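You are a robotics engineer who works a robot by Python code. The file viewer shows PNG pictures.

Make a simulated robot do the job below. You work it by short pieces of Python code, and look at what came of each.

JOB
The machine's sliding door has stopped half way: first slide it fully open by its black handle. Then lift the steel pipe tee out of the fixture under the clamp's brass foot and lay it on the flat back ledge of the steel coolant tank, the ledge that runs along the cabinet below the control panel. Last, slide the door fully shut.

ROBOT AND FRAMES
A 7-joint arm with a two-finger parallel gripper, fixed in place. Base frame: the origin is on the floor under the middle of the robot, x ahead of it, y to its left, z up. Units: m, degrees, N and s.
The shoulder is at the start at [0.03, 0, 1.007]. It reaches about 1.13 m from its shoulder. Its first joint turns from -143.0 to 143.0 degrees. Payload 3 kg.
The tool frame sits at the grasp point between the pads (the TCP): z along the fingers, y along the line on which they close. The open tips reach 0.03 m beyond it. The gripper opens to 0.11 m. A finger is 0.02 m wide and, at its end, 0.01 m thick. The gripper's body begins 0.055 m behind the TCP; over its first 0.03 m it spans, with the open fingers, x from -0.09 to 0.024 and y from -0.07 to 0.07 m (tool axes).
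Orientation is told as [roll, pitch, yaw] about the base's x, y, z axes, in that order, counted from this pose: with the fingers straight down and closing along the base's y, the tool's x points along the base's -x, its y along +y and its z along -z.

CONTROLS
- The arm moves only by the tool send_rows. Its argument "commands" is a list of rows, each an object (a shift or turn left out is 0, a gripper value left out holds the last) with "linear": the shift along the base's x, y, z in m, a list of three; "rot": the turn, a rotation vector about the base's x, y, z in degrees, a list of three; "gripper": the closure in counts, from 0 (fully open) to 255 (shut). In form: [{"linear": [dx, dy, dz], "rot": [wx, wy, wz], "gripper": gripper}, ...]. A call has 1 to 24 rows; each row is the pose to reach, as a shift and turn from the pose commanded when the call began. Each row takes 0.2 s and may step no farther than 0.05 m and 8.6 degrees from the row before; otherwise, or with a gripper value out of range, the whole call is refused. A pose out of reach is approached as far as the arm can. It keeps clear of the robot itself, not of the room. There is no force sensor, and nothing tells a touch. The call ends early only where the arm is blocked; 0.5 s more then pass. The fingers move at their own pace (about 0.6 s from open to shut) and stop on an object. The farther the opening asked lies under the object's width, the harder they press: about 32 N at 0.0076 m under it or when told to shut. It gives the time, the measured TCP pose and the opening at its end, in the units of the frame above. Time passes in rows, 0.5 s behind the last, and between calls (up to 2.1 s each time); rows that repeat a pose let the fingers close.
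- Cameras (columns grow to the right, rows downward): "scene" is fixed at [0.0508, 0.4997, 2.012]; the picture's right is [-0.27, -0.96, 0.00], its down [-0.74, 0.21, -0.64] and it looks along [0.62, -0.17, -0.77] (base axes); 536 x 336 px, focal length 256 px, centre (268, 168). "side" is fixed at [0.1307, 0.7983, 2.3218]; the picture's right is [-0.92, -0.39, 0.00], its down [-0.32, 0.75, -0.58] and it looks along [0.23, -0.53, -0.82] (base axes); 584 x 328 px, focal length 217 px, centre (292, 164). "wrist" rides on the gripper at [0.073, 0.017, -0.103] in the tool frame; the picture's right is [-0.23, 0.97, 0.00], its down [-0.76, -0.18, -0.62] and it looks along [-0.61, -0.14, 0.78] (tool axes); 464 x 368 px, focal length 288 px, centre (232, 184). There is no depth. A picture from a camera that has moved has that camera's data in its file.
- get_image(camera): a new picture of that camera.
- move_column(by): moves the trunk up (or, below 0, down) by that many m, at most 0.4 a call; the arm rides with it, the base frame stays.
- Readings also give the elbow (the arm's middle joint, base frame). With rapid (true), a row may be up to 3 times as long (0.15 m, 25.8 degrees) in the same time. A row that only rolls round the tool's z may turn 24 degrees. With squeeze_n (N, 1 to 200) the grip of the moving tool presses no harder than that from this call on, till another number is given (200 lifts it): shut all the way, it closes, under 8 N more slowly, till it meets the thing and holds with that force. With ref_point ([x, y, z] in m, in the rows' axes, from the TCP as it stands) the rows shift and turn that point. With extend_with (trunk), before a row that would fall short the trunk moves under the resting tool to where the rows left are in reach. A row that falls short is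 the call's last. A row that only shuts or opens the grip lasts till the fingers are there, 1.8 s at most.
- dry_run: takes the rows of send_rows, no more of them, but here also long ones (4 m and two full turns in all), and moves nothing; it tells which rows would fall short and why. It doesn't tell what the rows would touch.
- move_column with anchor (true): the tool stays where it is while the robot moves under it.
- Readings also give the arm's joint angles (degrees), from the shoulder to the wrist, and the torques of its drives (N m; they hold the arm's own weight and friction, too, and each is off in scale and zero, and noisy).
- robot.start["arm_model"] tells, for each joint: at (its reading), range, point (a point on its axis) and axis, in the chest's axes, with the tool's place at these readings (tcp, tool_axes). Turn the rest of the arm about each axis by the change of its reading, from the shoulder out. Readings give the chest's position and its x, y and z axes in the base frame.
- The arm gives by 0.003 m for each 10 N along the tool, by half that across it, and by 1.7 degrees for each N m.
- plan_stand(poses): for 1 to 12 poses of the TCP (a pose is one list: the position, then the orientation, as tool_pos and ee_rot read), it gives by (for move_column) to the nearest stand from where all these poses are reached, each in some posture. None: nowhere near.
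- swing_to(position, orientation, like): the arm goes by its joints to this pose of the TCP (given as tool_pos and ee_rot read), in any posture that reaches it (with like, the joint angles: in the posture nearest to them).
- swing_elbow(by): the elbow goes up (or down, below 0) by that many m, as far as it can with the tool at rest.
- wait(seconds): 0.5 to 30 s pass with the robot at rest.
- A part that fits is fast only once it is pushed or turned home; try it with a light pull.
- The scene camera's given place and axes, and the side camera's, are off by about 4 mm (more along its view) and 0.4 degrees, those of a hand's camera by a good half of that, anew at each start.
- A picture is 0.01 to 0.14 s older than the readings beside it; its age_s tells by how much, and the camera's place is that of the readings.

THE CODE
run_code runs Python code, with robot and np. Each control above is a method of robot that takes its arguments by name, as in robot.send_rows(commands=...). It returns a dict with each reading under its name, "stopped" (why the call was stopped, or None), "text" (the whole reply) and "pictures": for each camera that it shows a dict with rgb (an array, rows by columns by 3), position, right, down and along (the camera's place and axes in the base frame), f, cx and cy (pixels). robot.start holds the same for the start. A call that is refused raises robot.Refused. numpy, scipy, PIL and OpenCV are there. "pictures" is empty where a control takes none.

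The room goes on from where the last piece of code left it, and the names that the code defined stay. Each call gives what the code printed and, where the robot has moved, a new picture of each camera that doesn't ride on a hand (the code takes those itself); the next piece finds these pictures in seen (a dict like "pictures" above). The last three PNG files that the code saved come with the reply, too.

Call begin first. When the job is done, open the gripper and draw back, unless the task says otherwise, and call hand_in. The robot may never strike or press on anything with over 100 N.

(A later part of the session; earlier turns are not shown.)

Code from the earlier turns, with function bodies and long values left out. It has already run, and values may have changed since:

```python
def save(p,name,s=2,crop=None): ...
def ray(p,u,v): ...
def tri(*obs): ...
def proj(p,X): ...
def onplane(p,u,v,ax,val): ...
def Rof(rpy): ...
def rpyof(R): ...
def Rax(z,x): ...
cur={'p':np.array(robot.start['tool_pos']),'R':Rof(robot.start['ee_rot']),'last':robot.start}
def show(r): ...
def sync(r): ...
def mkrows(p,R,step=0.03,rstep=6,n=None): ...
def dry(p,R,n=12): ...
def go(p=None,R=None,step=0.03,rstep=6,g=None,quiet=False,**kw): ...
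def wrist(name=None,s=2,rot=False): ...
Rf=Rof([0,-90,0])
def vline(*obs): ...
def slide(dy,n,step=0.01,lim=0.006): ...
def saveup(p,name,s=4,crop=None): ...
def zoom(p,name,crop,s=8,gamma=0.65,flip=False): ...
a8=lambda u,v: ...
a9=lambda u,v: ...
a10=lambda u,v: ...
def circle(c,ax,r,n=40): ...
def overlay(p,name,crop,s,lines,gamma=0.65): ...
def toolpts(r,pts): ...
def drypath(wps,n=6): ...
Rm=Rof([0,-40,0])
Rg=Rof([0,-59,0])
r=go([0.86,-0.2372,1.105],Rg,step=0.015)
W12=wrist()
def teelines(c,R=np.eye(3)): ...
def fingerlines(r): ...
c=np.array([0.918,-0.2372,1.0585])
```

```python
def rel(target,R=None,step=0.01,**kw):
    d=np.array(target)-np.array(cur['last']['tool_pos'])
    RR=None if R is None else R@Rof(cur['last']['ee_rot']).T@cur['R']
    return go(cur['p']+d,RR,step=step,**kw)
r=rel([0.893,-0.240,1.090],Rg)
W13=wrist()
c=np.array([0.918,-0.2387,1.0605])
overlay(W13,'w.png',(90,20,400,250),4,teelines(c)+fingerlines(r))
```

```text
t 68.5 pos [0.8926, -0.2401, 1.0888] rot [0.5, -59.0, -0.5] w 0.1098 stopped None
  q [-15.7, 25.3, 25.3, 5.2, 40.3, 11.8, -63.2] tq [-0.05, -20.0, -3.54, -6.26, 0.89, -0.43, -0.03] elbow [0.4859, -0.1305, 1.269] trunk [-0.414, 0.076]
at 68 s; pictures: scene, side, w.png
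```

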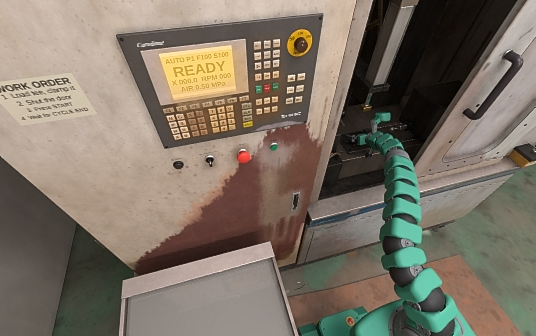

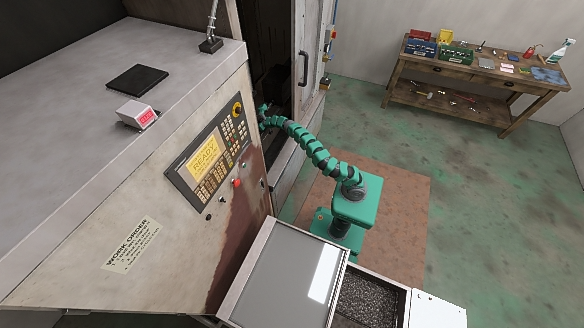

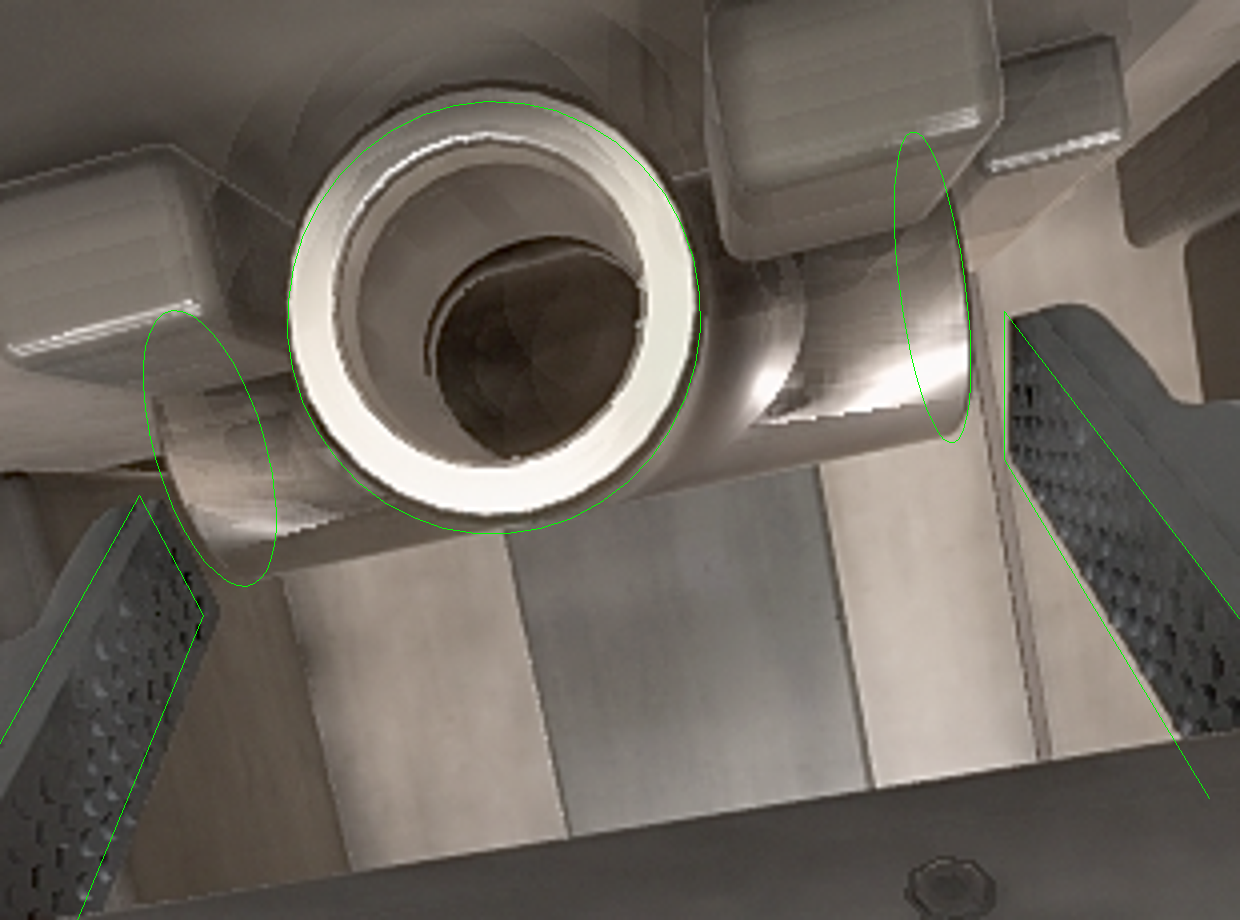

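```python
r=rel([0.908,-0.240,1.0795],step=0.006)
W14=wrist()
c=np.array([0.918,-0.2387,1.0595])
overlay(W14,'w.png',(90,20,400,250),4,teelines(c)+fingerlines(r))
zoom(seen['scene'],'sc.png',(330,80,450,190),8)
```

```text
t 69.6 pos [0.9065, -0.2393, 1.079] rot [0.4, -59.0, -0.4] w 0.1098 stopped None
  q [-13.6, 26.8, 23.4, 3.9, 42.0, 12.3, -60.2] tq [0.26, -21.09, -1.41, -7.4, 1.03, -0.51, -0.1] elbow [0.4953, -0.1307, 1.2489] trunk [-0.414, 0.076]
at 70 s; pictures: scene, side, w.png, sc.png
```

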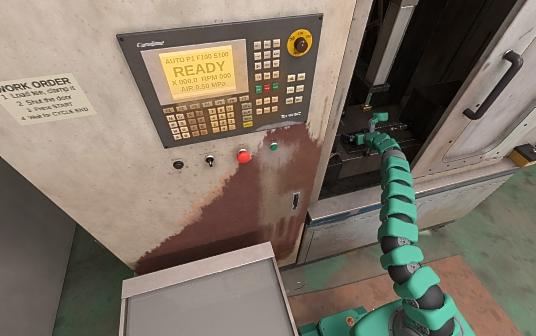

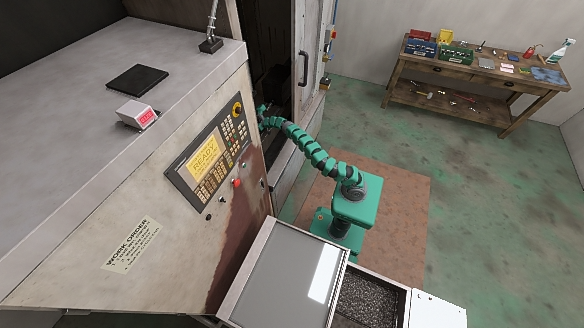

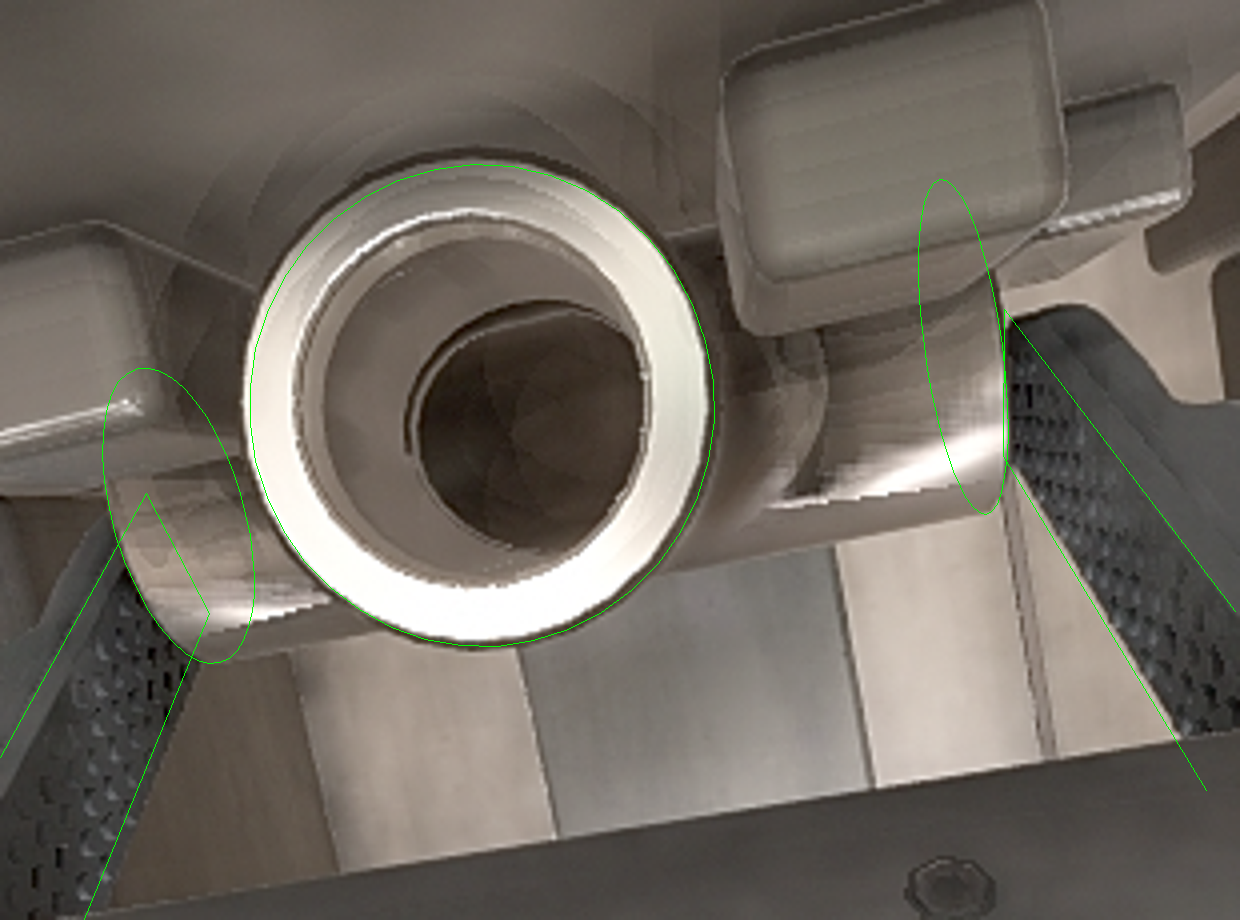

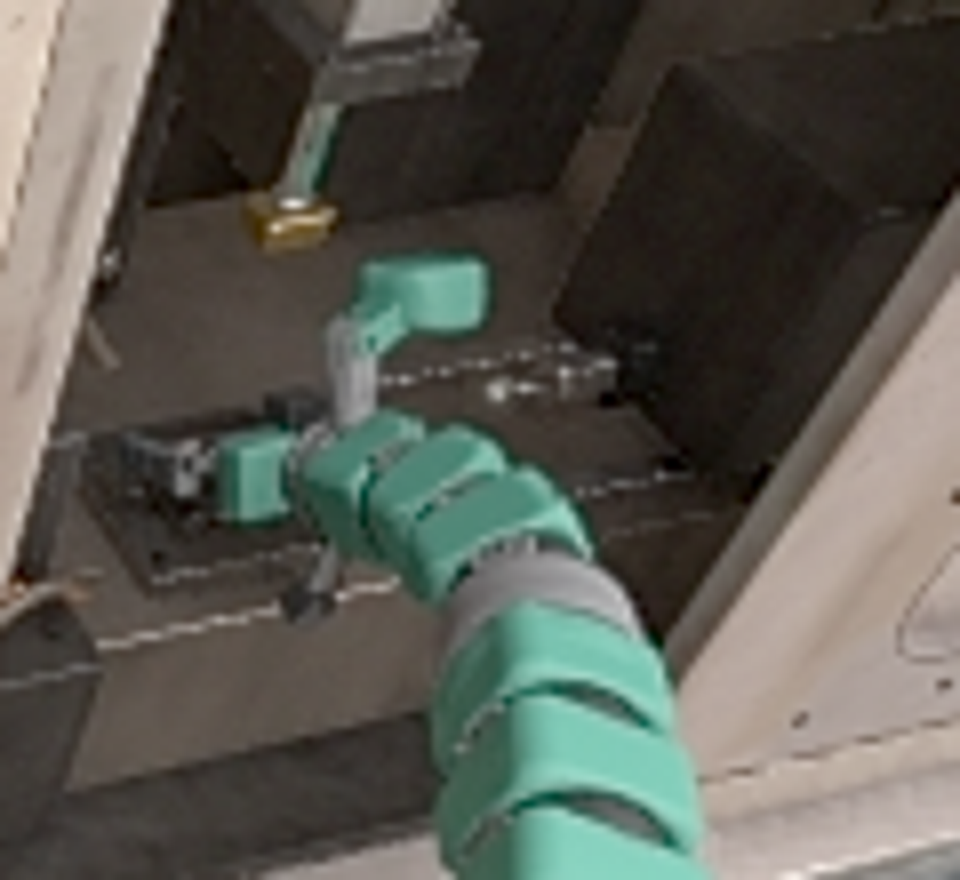

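```python
r=go(cur['p']+[0.002,0,-0.0012])
r=robot.send_rows(commands=[{'gripper':255}]);show(r);cur['last']=r
G0=r;W15=wrist()
overlay(W15,'w0.png',(90,20,400,250),3,teelines(c))
Rt=Rof(r['ee_rot']);c_t=Rt.T@(c-np.array(r['tool_pos']));Rtee_t=Rt.T.copy();print('tee in tool',c_t)
r=go(cur['p']+[0,0,0.008],step=0.004)
W16=wrist()
def held(r):
    Rt=Rof(r['ee_rot']);return teelines(np.array(r['tool_pos'])+Rt@c_t,Rt@Rtee_t)
overlay(W16,'w1.png',(90,20,400,250),3,held(r))
```

```text
t 70.2 pos [0.9086, -0.2392, 1.0783] rot [0.5, -59.0, -0.4] w 0.1098 stopped None
  q [-13.2, 27.0, 23.1, 3.8, 42.2, 12.3, -59.7] tq [-0.18, -22.46, -1.49, -7.53, 1.01, -0.7, -0.1] elbow [0.501, -0.1295, 1.2469] trunk [-0.414, 0.076]
t 71.1 pos [0.9088, -0.2391, 1.0781] rot [0.5, -59.0, -0.5] w 0.095 stopped None
  q [-13.2, 27.0, 23.1, 3.8, 42.1, 12.3, -59.6] tq [-0.29, -20.04, -1.87, -4.82, 0.94, -0.21, -0.17] elbow [0.499, -0.1285, 1.248] trunk [-0.414, 0.076]
tee in tool [0.01120694 0.00032786 0.01746588]
t 72.2 pos [0.9103, -0.2385, 1.0823] rot [0.5, -58.9, -0.5] w 0.0951 stopped None
  q [-12.9, 26.7, 22.9, 3.9, 41.0, 12.3, -59.0] tq [1.14, -36.52, -1.5, -20.17, 1.6, -3.02, -0.1] elbow [0.499, -0.1294, 1.2555] trunk [-0.414, 0.076]
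at 72 s; pictures: scene, side, w0.png, w1.png
```

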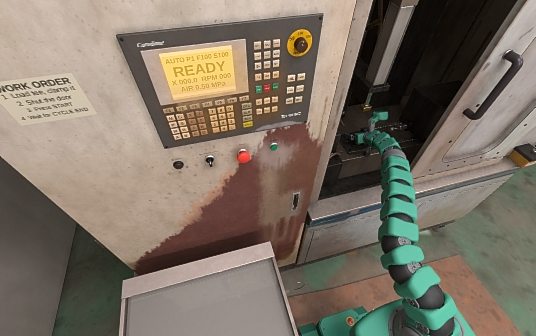

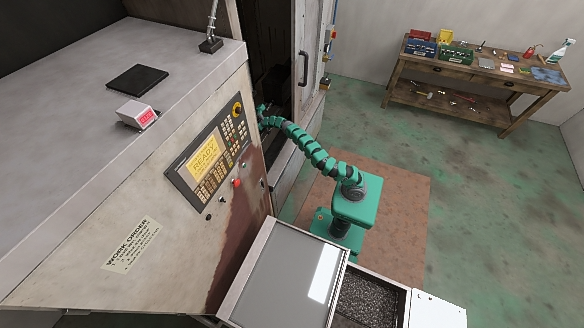

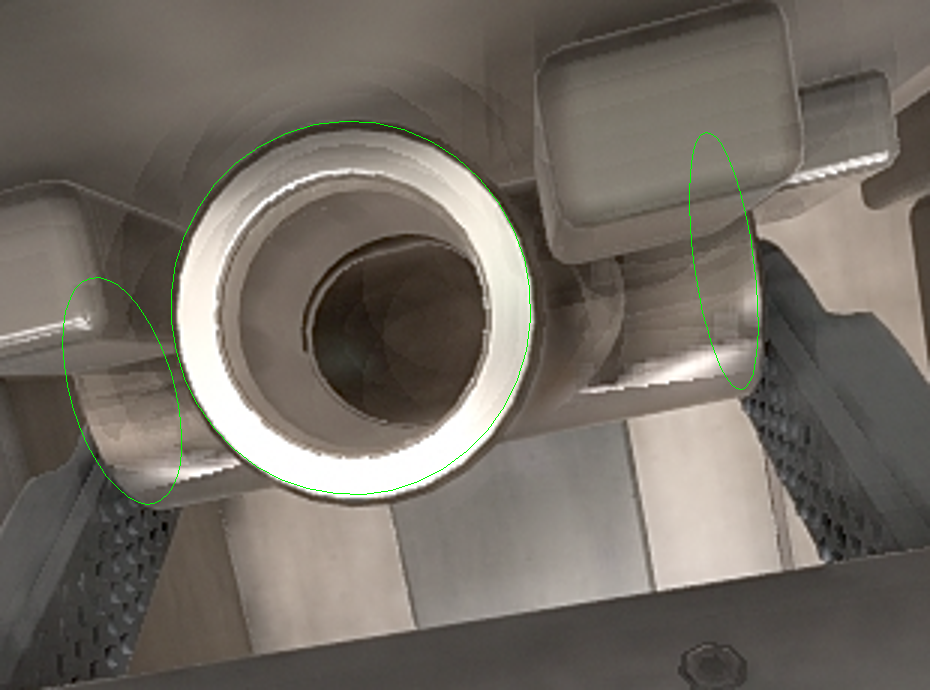

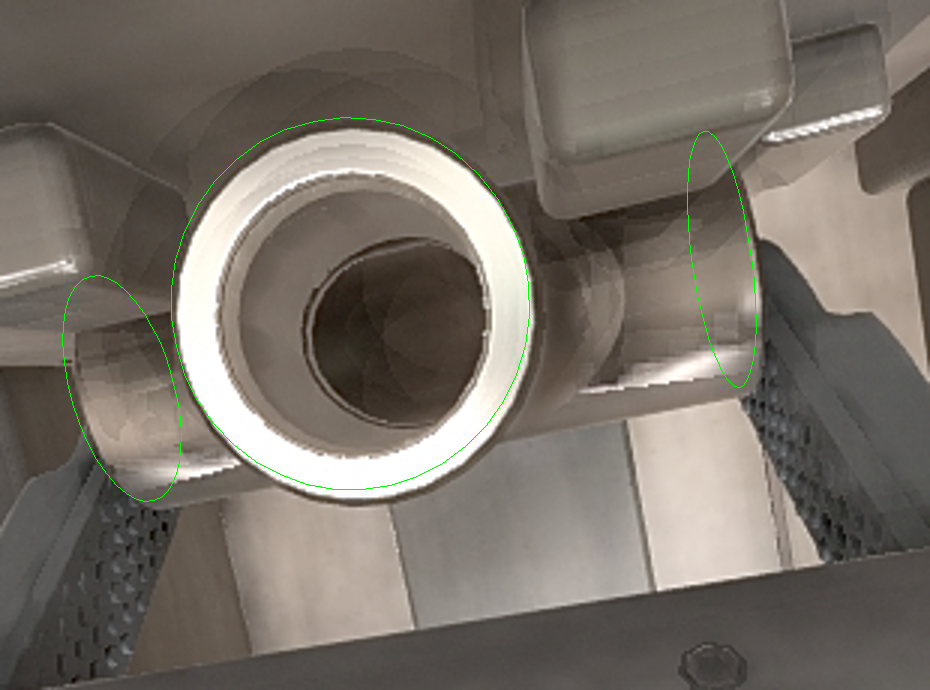

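```python
r=go(cur['p']+[0,0,0.024],step=0.006)
W17=wrist()
overlay(W17,'w1.png',(60,0,420,250),3,held(r))
zoom(seen['scene'],'sc.png',(330,80,450,190),8)
drypath([([0.80,-0.237,1.125],Rg),([0.66,-0.21,1.21],Rof([0,-50,0])),([0.48,-0.18,1.32],Rm),([0.45,0.15,1.32],Rm),([0.44,0.47,1.2],Rm),([0.459,0.5,1.03],Rof([0,-58,0]))],4)
```

```text
t 74.4 pos [0.9097, -0.2398, 1.11] rot [0.5, -58.9, -0.5] w 0.0951 stopped None
  q [-11.6, 25.7, 21.9, 4.2, 37.0, 12.4, -56.2] tq [-0.61, -34.75, -3.31, -19.37, 1.47, -2.47, -0.13] elbow [0.4955, -0.1331, 1.2743] trunk [-0.414, 0.076]
every row is in reach
at 74 s; pictures: scene, side, w1.png, sc.png
```

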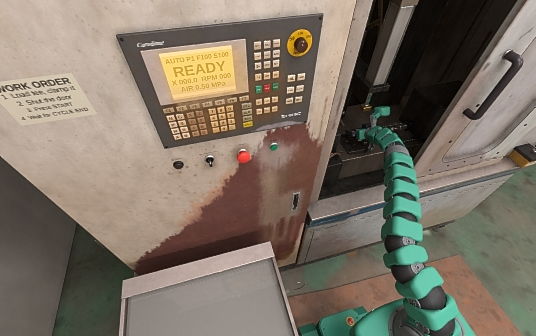

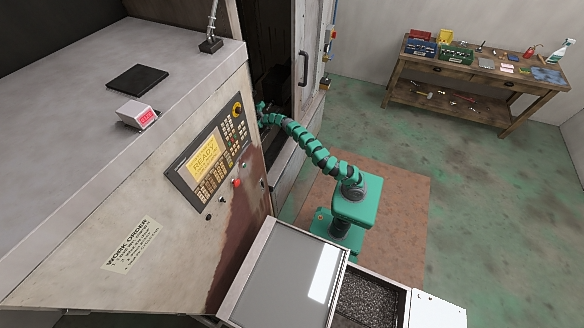

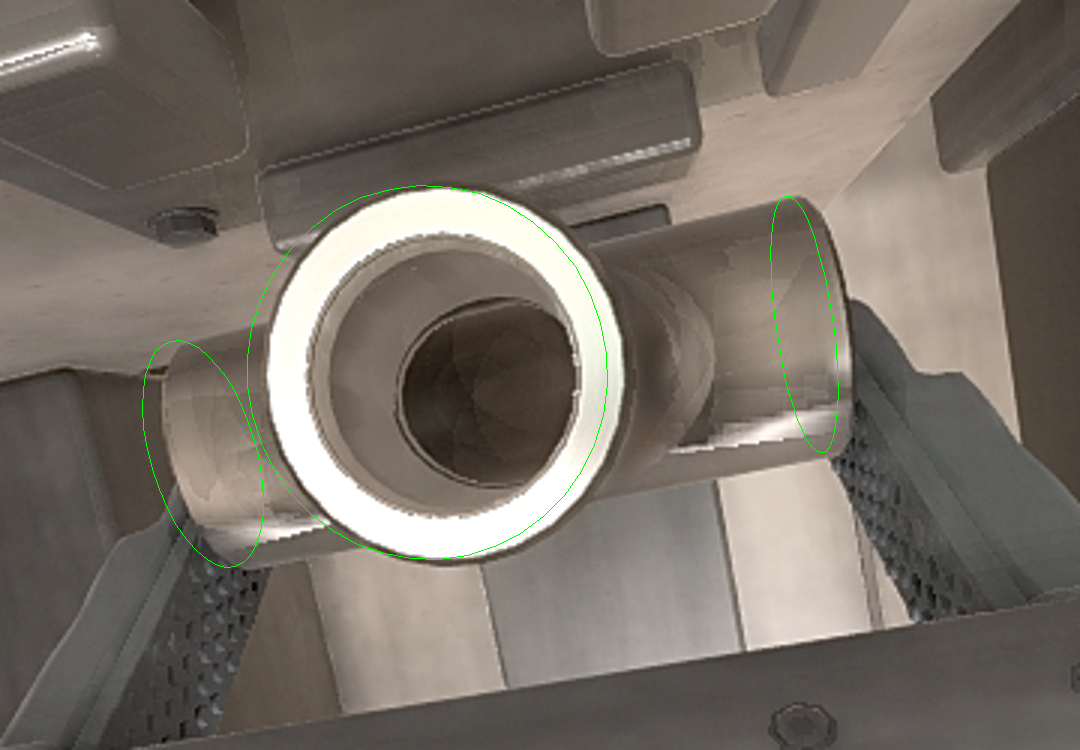

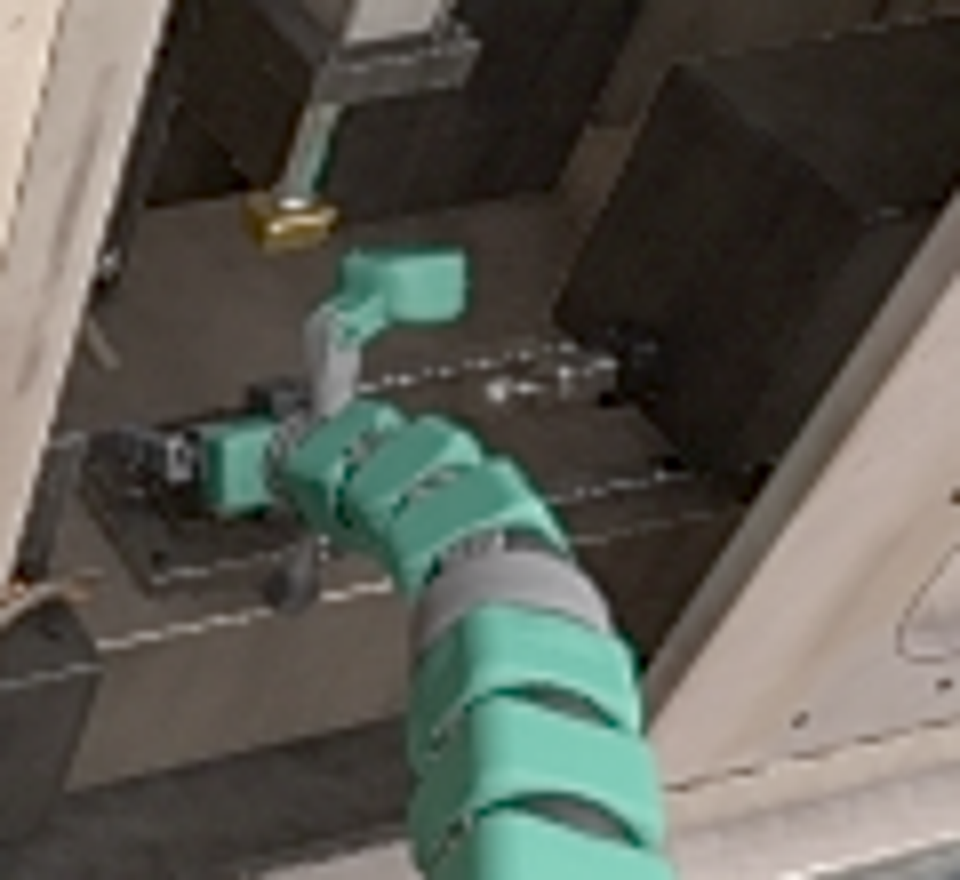

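```python
r=go([0.80,-0.237,1.125],Rg,step=0.012)
if not r['stopped']: r=go([0.66,-0.21,1.21],Rof([0,-50,0]),step=0.02,rstep=3)
if not r['stopped']: r=go([0.48,-0.18,1.32],Rm,step=0.02,rstep=3)
W18=wrist()
overlay(W18,'w1.png',(60,0,420,250),3,held(r))
drypath([([0.45,0.15,1.32],Rm),([0.44,0.47,1.2],Rm),([0.459,0.5,1.03],Rof([0,-58,0]))],8)
```

```text
t 77.2 pos [0.8018, -0.2373, 1.1268] rot [-0.6, -59.5, 0.3] w 0.0951 stopped None
  q [-12.6, 15.0, 30.3, 15.1, 26.0, 4.8, -77.2] tq [-0.2, -29.77, -10.45, -13.3, 0.75, -1.07, -0.01] elbow [0.3916, -0.1834, 1.3533] trunk [-0.414, 0.076]
t 79.5 pos [0.6623, -0.2122, 1.2105] rot [-0.5, -50.5, 0.4] w 0.0951 stopped None
  q [17.2, 7.4, 11.9, 25.7, 26.5, 3.4, -60.0] tq [1.16, -29.67, -1.54, -15.1, 0.45, -2.54, -0.04] elbow [0.2824, -0.1786, 1.4961] trunk [-0.407, 0.083]
t 82.9 pos [0.4837, -0.1824, 1.3228] rot [-0.5, -40.8, 0.0] w 0.0951 stopped None
  q [32.1, -1.8, 1.2, 28.6, 29.1, 12.9, -50.1] tq [0.31, -19.48, 1.87, -16.7, 1.07, -2.6, -0.1] elbow [0.1377, -0.0776, 1.5964] trunk [-0.407, 0.083]
every row is in reach
at 83 s; pictures: scene, side, w1.png
```

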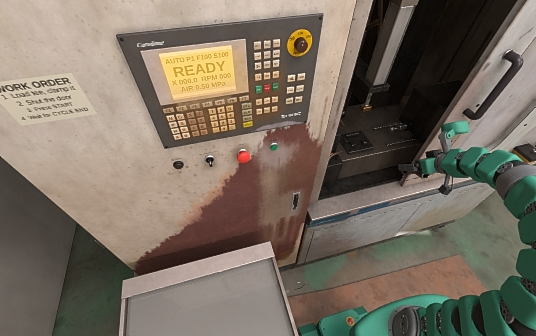

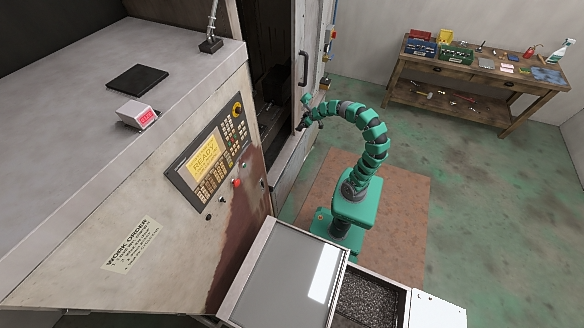

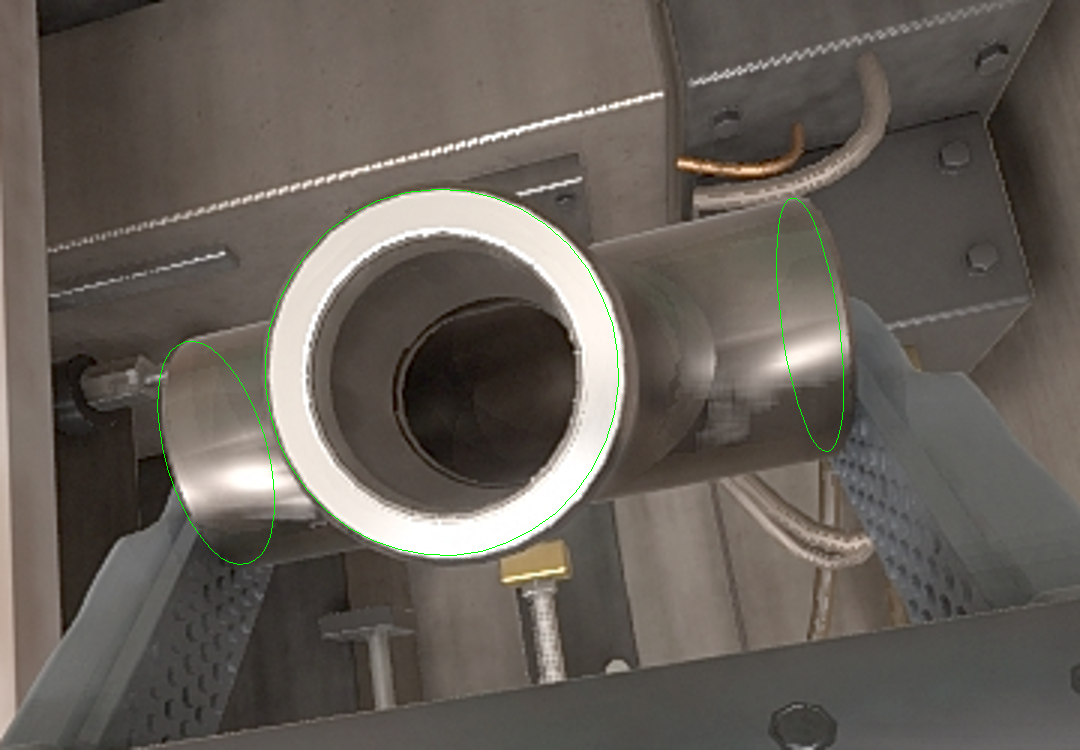

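```python
r=go([0.45,0.15,1.32],Rm,step=0.02,rstep=3)
if not r['stopped']: r=go([0.44,0.47,1.2],Rm,step=0.02,rstep=3)
Rp=Rof([0,-58,0])
dry([0.459,0.50,1.03],Rp)
```

```text
t 87.4 pos [0.4533, 0.1492, 1.3223] rot [-0.4, -40.4, 0.3] w 0.0951 stopped None
  q [-13.6, -5.3, -26.0, 29.5, 55.9, 16.0, -10.9] tq [-0.18, -16.96, 3.76, -12.19, 0.27, -3.51, -0.08] elbow [0.0641, 0.182, 1.5371] trunk [-0.407, 0.083]
t 92.0 pos [0.4432, 0.4679, 1.1982] rot [-0.6, -40.4, 0.4] w 0.0951 stopped None
  q [-29.3, 6.8, -29.9, 18.4, 21.0, 17.5, 58.9] tq [0.85, -23.89, 10.07, -8.27, -1.64, -2.2, -0.09] elbow [0.1148, 0.3248, 1.4492] trunk [-0.407, 0.083]
every row is in reach
at 92 s; pictures: scene, side
```

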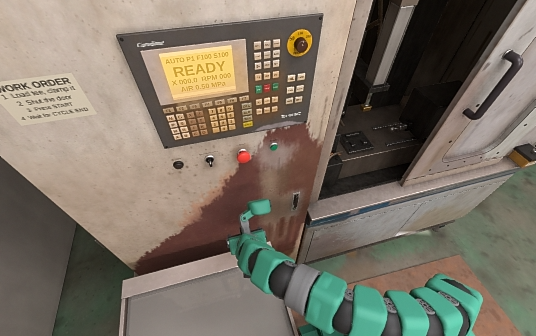

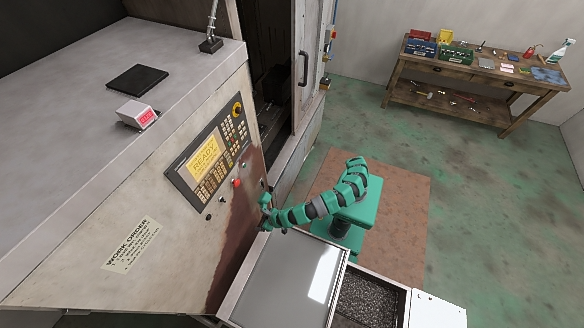

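```python
Rp=Rof([0.4,-58.5,-0.4])
r=go([0.458,0.50,1.09],Rp,step=0.015,rstep=3)
r=rel([0.461,0.50,1.055],Rp,step=0.008)
P1=wrist()
ledge=[[[0.4265,0.368,0.99],[0.4265,0.7,0.99]],[[0.4912,0.368,0.99],[0.4912,0.7,0.99]]]
overlay(P1,'w1.png',(0,0,464,250),2,held(r)+ledge,gamma=1)
zoom(seen['scene'],'sc.png',(200,215,300,310),9,1.0);zoom(seen['side'],'si.png',(245,200,315,270),12,1.0)
```

```text
t 94.0 pos [0.4588, 0.4976, 1.0931] rot [0.0, -59.0, -0.2] w 0.0951 stopped None
  q [-33.5, 11.5, -36.8, 19.6, -10.5, 13.3, 102.0] tq [0.11, -25.07, 8.33, -4.89, -1.92, 0.76, -0.08] elbow [0.1015, 0.3695, 1.3364] trunk [-0.407, 0.083]
t 95.4 pos [0.4626, 0.4992, 1.0534] rot [0.1, -58.4, -0.5] w 0.0951 stopped None
  q [-33.0, 13.3, -36.8, 19.4, -16.8, 13.3, 109.0] tq [-0.13, -25.06, 8.14, -4.67, -1.81, 1.26, -0.08] elbow [0.1155, 0.3727, 1.3193] trunk [-0.407, 0.083]
at 95 s; pictures: scene, side, w1.png, sc.png, si.png
```

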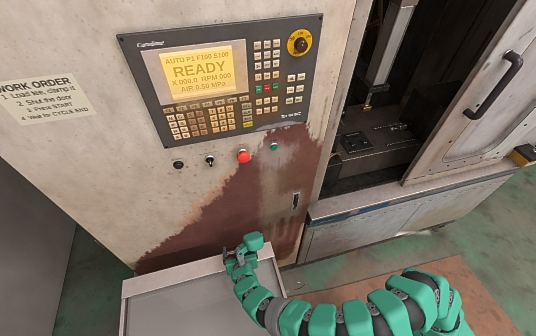

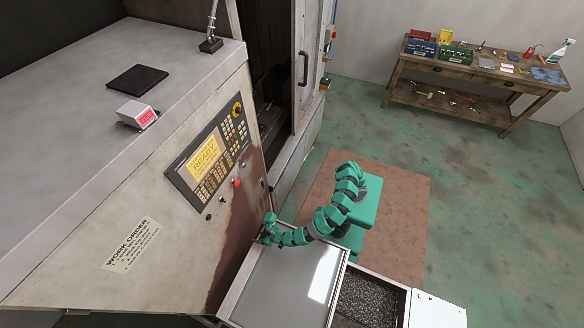

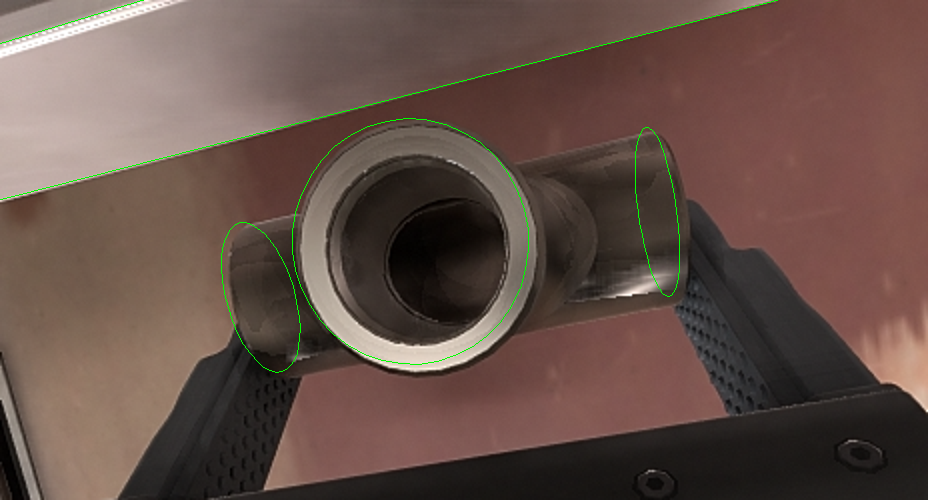

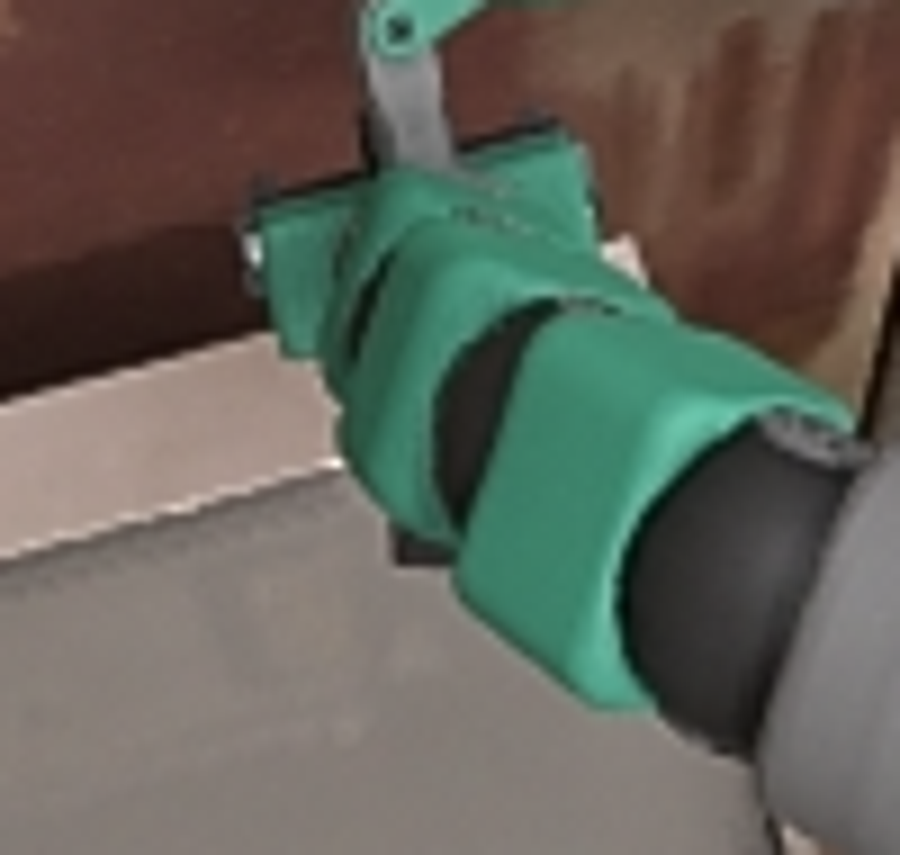

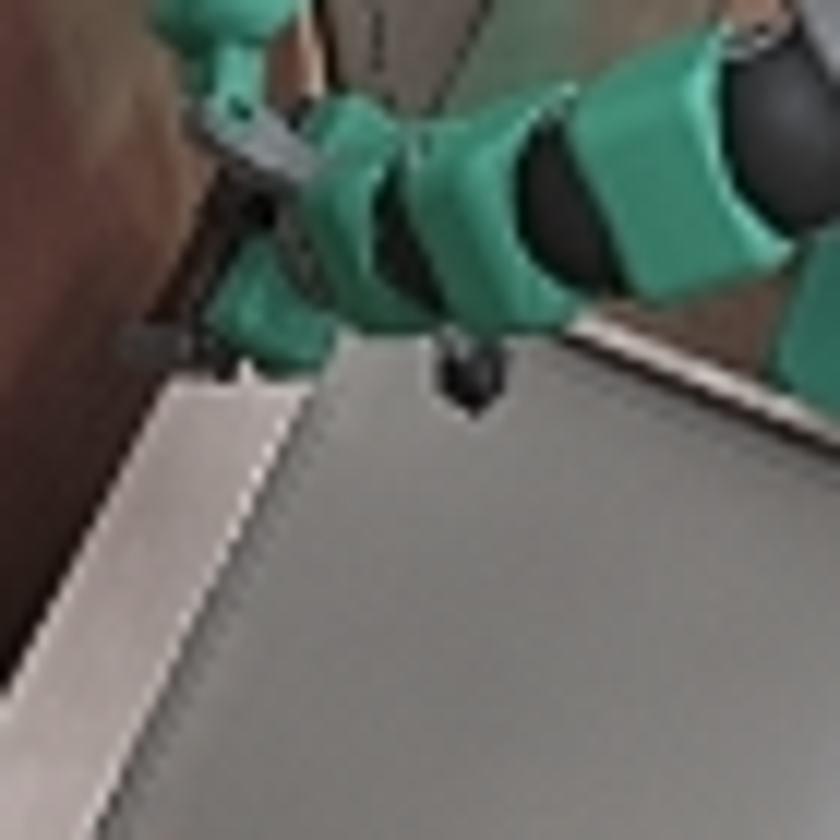

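```python
r=rel([0.461,0.50,1.036],step=0.005)
for i in range(6):
    r=go(cur['p']+[0,0,-0.002],quiet=True)
    print(cur['p'].round(4),r['tool_pos'],r['ee_rot'],r['joint torques'],r['gripper_width'])
    if r['joint torques'][1]>-17 or r['stopped']:break
P2=wrist()
overlay(P2,'w1.png',(0,0,464,250),2,ledge,gamma=1)
```

```text
t 96.5 pos [0.4598, 0.5025, 1.0362] rot [-0.1, -58.4, -0.3] w 0.0951 stopped None
  q [-32.9, 14.1, -36.8, 19.2, -20.0, 13.6, 112.5] tq [0.91, -27.24, 8.37, -3.39, -1.93, 1.51, -0.09] elbow [0.1195, 0.3746, 1.3056] trunk [-0.408, 0.082]
[0.4586 0.5032 1.0325] [0.4595, 0.502, 1.0343] [0.0, -58.5, -0.4] [0.31, -26.92, 8.06, -4.29, -1.95, 1.58, -0.11] 0.0951
[0.4586 0.5032 1.0305] [0.4613, 0.502, 1.0321] [0.0, -58.5, -0.5] [-0.14, -27.48, 7.98, -5.04, -1.93, 1.74, -0.04] 0.0951
[0.4586 0.5032 1.0285] [0.46, 0.5031, 1.0309] [0.0, -58.5, -0.4] [0.51, -26.6, 8.05, -4.65, -1.91, 1.71, -0.08] 0.0951
[0.4586 0.5032 1.0265] [0.4607, 0.5022, 1.0299] [0.0, -58.5, -0.4] [0.23, -26.79, 8.03, -5.66, -1.84, 1.46, -0.03] 0.0951
[0.4586 0.5032 1.0245] [0.4606, 0.5009, 1.0262] [0.0, -58.5, -0.4] [-0.16, -27.76, 8.17, -4.97, -1.9, 1.55, -0.11] 0.0951
[0.4586 0.5032 1.0225] [0.4602, 0.5012, 1.0261] [-0.2, -58.7, -0.4] [0.09, -16.68, 6.92, -3.09, -0.95, -0.71, -0.09] 0.0951
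at 99 s; pictures: scene, side, w1.png
```

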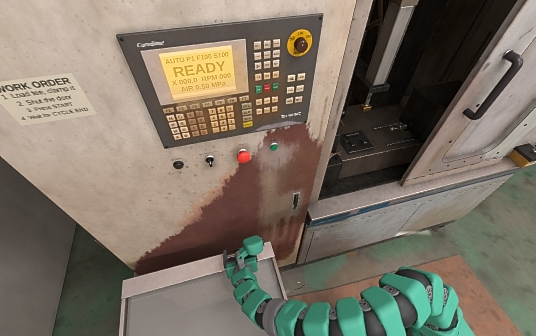

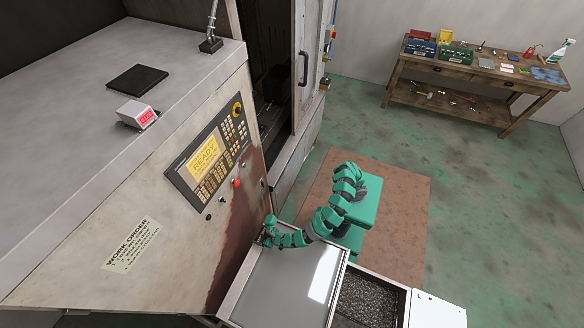

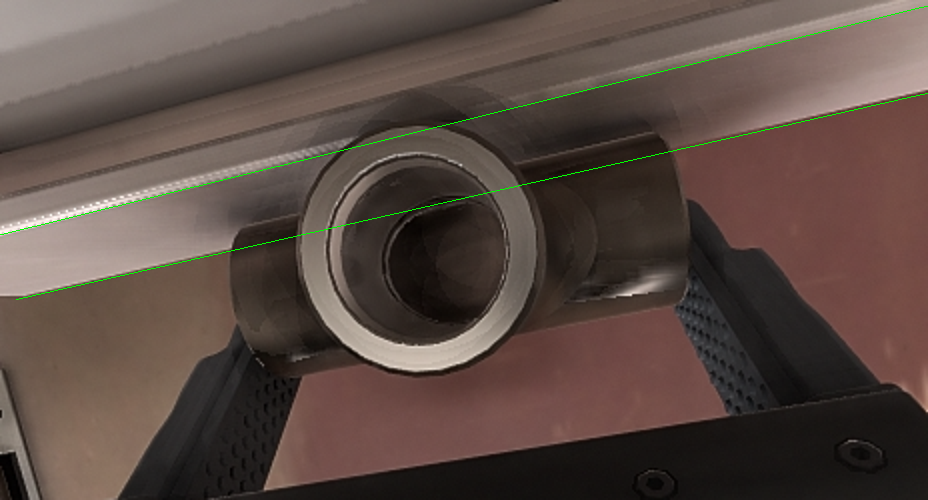

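```python
r=robot.send_rows(commands=[{'gripper':25},{'gripper':10},{'gripper':0},{'gripper':0}]);show(r);cur['last']=r
P3=wrist()
overlay(P3,'w0.png',(0,0,464,250),2,ledge,gamma=1)
r=go(cur['p']+[-0.005,0,0.05],step=0.008)
P4=wrist()
overlay(P4,'w1.png',(0,0,464,250),2,ledge,gamma=1)
```

```text
t 101.3 pos [0.4612, 0.5014, 1.0236] rot [0.4, -58.6, -0.7] w 0.1101 stopped None
  q [-36.3, 15.1, -34.3, 20.1, -27.9, 13.2, 118.4] tq [0.54, -17.5, 5.77, -2.24, -1.18, 0.43, -0.03] elbow [0.1247, 0.3849, 1.304] trunk [-0.408, 0.082]
t 103.1 pos [0.4544, 0.5016, 1.0745] rot [0.5, -58.5, -0.7] w 0.1101 stopped None
  q [-40.9, 13.3, -31.1, 21.2, -25.8, 12.9, 112.2] tq [0.79, -16.58, 5.47, -2.11, -1.1, 0.3, -0.03] elbow [0.1093, 0.3826, 1.343] trunk [-0.408, 0.082]
at 103 s; pictures: scene, side, w0.png, w1.png
```

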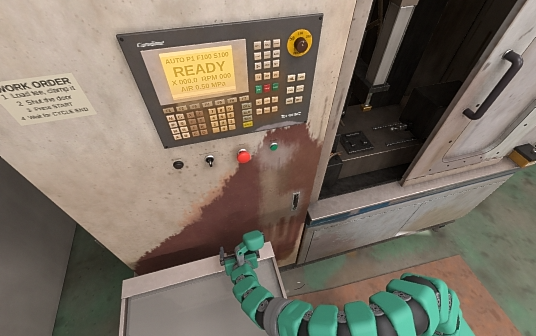

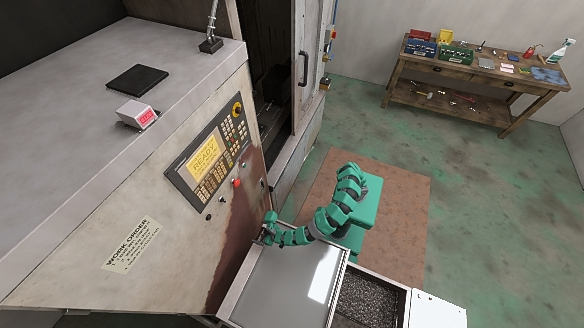

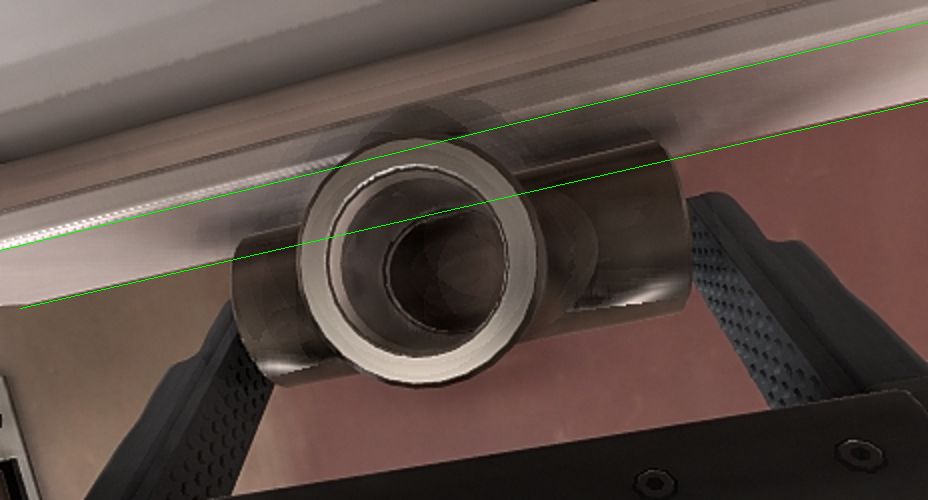

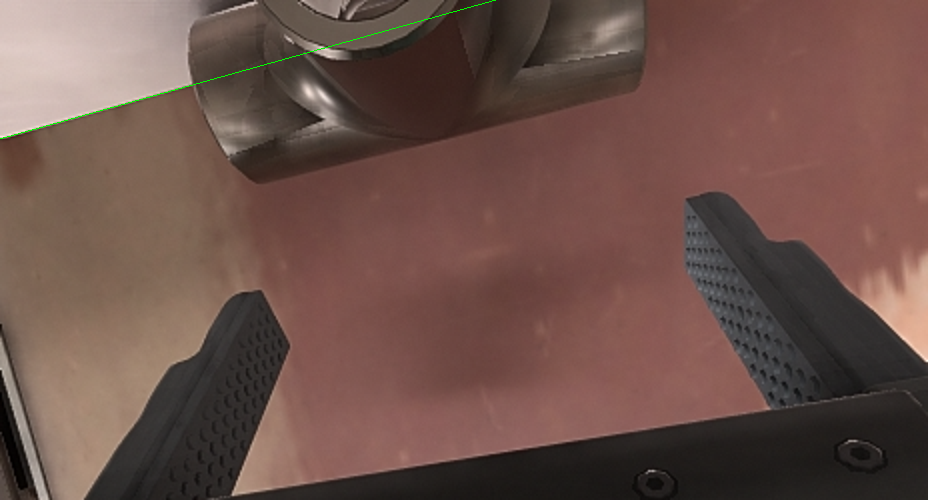

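```python
r=go([0.44,0.49,1.13],Rof([0,-40,0]))
r=go([0.43,0.48,1.11],Rof([0,5,0]))
P5=wrist()
overlay(P5,'w1.png',(0,0,464,250),2,ledge+teelines([0.470,0.502,1.0085]),gamma=1)
```

```text
t 104.4 pos [0.4403, 0.4891, 1.1312] rot [-0.6, -40.7, 0.4] w 0.1101 stopped None
  q [-54.8, 11.7, -10.4, 22.2, -31.2, 14.5, 90.1] tq [1.2, -20.8, 1.92, -5.09, -1.1, -0.16, 0.0] elbow [0.1648, 0.3461, 1.4547] trunk [-0.408, 0.082]
t 106.5 pos [0.4307, 0.4774, 1.1112] rot [-0.3, 4.5, 0.3] w 0.1101 stopped None
  q [-68.2, 15.5, 14.5, 12.6, -16.5, 27.7, 49.2] tq [0.8, -20.99, -4.2, -5.63, -0.04, -0.06, 0.01] elbow [0.31, 0.3083, 1.4387] trunk [-0.408, 0.082]
at 107 s; pictures: scene, side, w1.png
```

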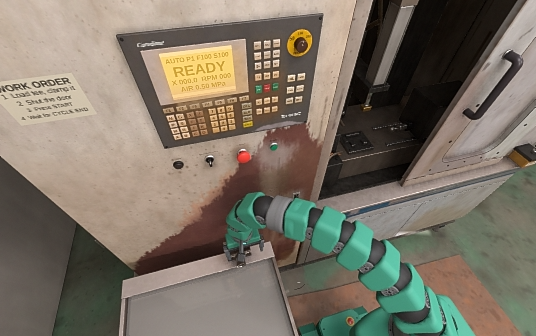

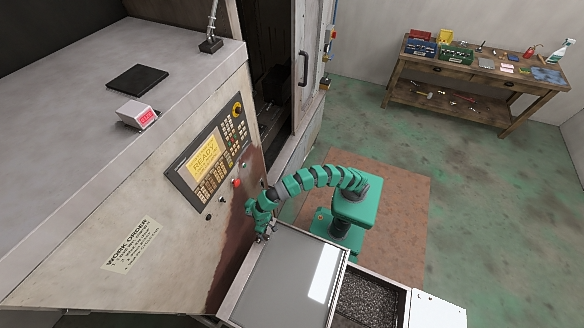

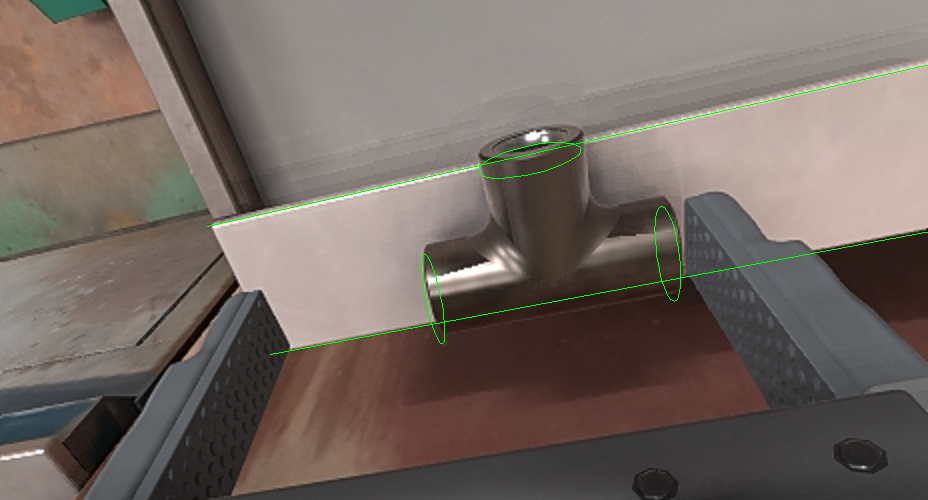

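```python
r=go([0.41,0.45,1.2],Rm)
drypath([([0.45,0.15,1.34],Rm),([0.46,-0.2,1.43],Rof([0,-55,0])),([0.47,-0.457,1.49],Rf),([0.566,-0.457,1.49],Rf),([0.566,-0.23,1.49],Rf),([0.566,0.0,1.49],Rf)],4)
```

```text
t 108.7 pos [0.4125, 0.4494, 1.2007] rot [-0.2, -40.3, 0.1] w 0.1101 stopped None
  q [-58.4, 7.8, -8.0, 23.9, -30.9, 15.7, 85.7] tq [0.0, -17.76, 1.27, -5.63, -1.13, -0.28, -0.09] elbow [0.133, 0.2913, 1.51] trunk [-0.408, 0.082]
every row is in reach
at 109 s; pictures: scene, side
```

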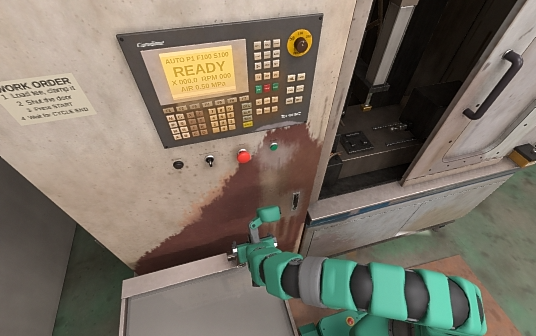

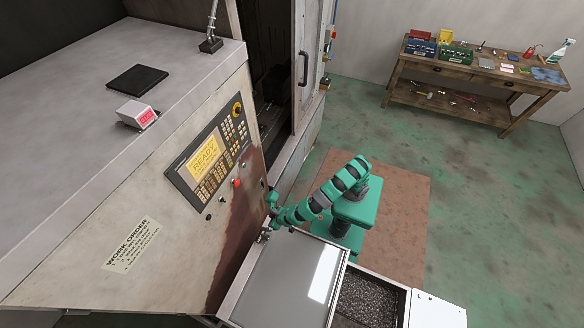

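```python
r=go([0.45,0.15,1.34],Rm)
if not r['stopped']: r=go([0.46,-0.2,1.43],Rof([0,-55,0]))
if not r['stopped']: r=go([0.47,-0.457,1.49],Rf,g=70)
H1=wrist()
bar=[[[0.567,-0.457+s*0.014,1.40],[0.567,-0.457+s*0.014,1.62]] for s in (1,-1)]
overlay(H1,'w1.png',(0,0,464,250),2,bar,gamma=1)
drypath([([0.566,-0.457,1.49],Rf),([0.566,-0.23,1.49],Rf),([0.566,0.0,1.49],Rf)],8)
```

```text
t 112.2 pos [0.4513, 0.1502, 1.3403] rot [-0.3, -40.3, 0.2] w 0.1101 stopped None
  q [-36.3, -4.1, 5.7, 29.3, -46.4, 16.3, 58.6] tq [0.22, -9.29, -1.6, -6.02, -0.97, -0.41, -0.01] elbow [0.1228, 0.0127, 1.6027] trunk [-0.408, 0.082]
t 115.3 pos [0.4591, -0.1981, 1.4304] rot [-0.8, -55.3, 0.2] w 0.1101 stopped None
  q [9.2, -7.5, 30.6, 26.1, -61.7, 16.6, 5.2] tq [0.81, -7.89, -4.69, -2.91, -0.18, -1.94, -0.06] elbow [0.0274, -0.2122, 1.5306] trunk [-0.408, 0.082]
t 117.6 pos [0.4696, -0.4579, 1.4925] rot [178.7, -89.5, -178.8] w 0.0794 stopped None
  q [17.2, 0.3, 36.6, 15.1, 8.4, 15.4, -80.0] tq [0.3, -9.43, -10.83, -4.05, 1.49, -0.1, -0.05] elbow [0.0539, -0.3059, 1.4616] trunk [-0.408, 0.082]
every row is in reach
at 118 s; pictures: scene, side, w1.png
```

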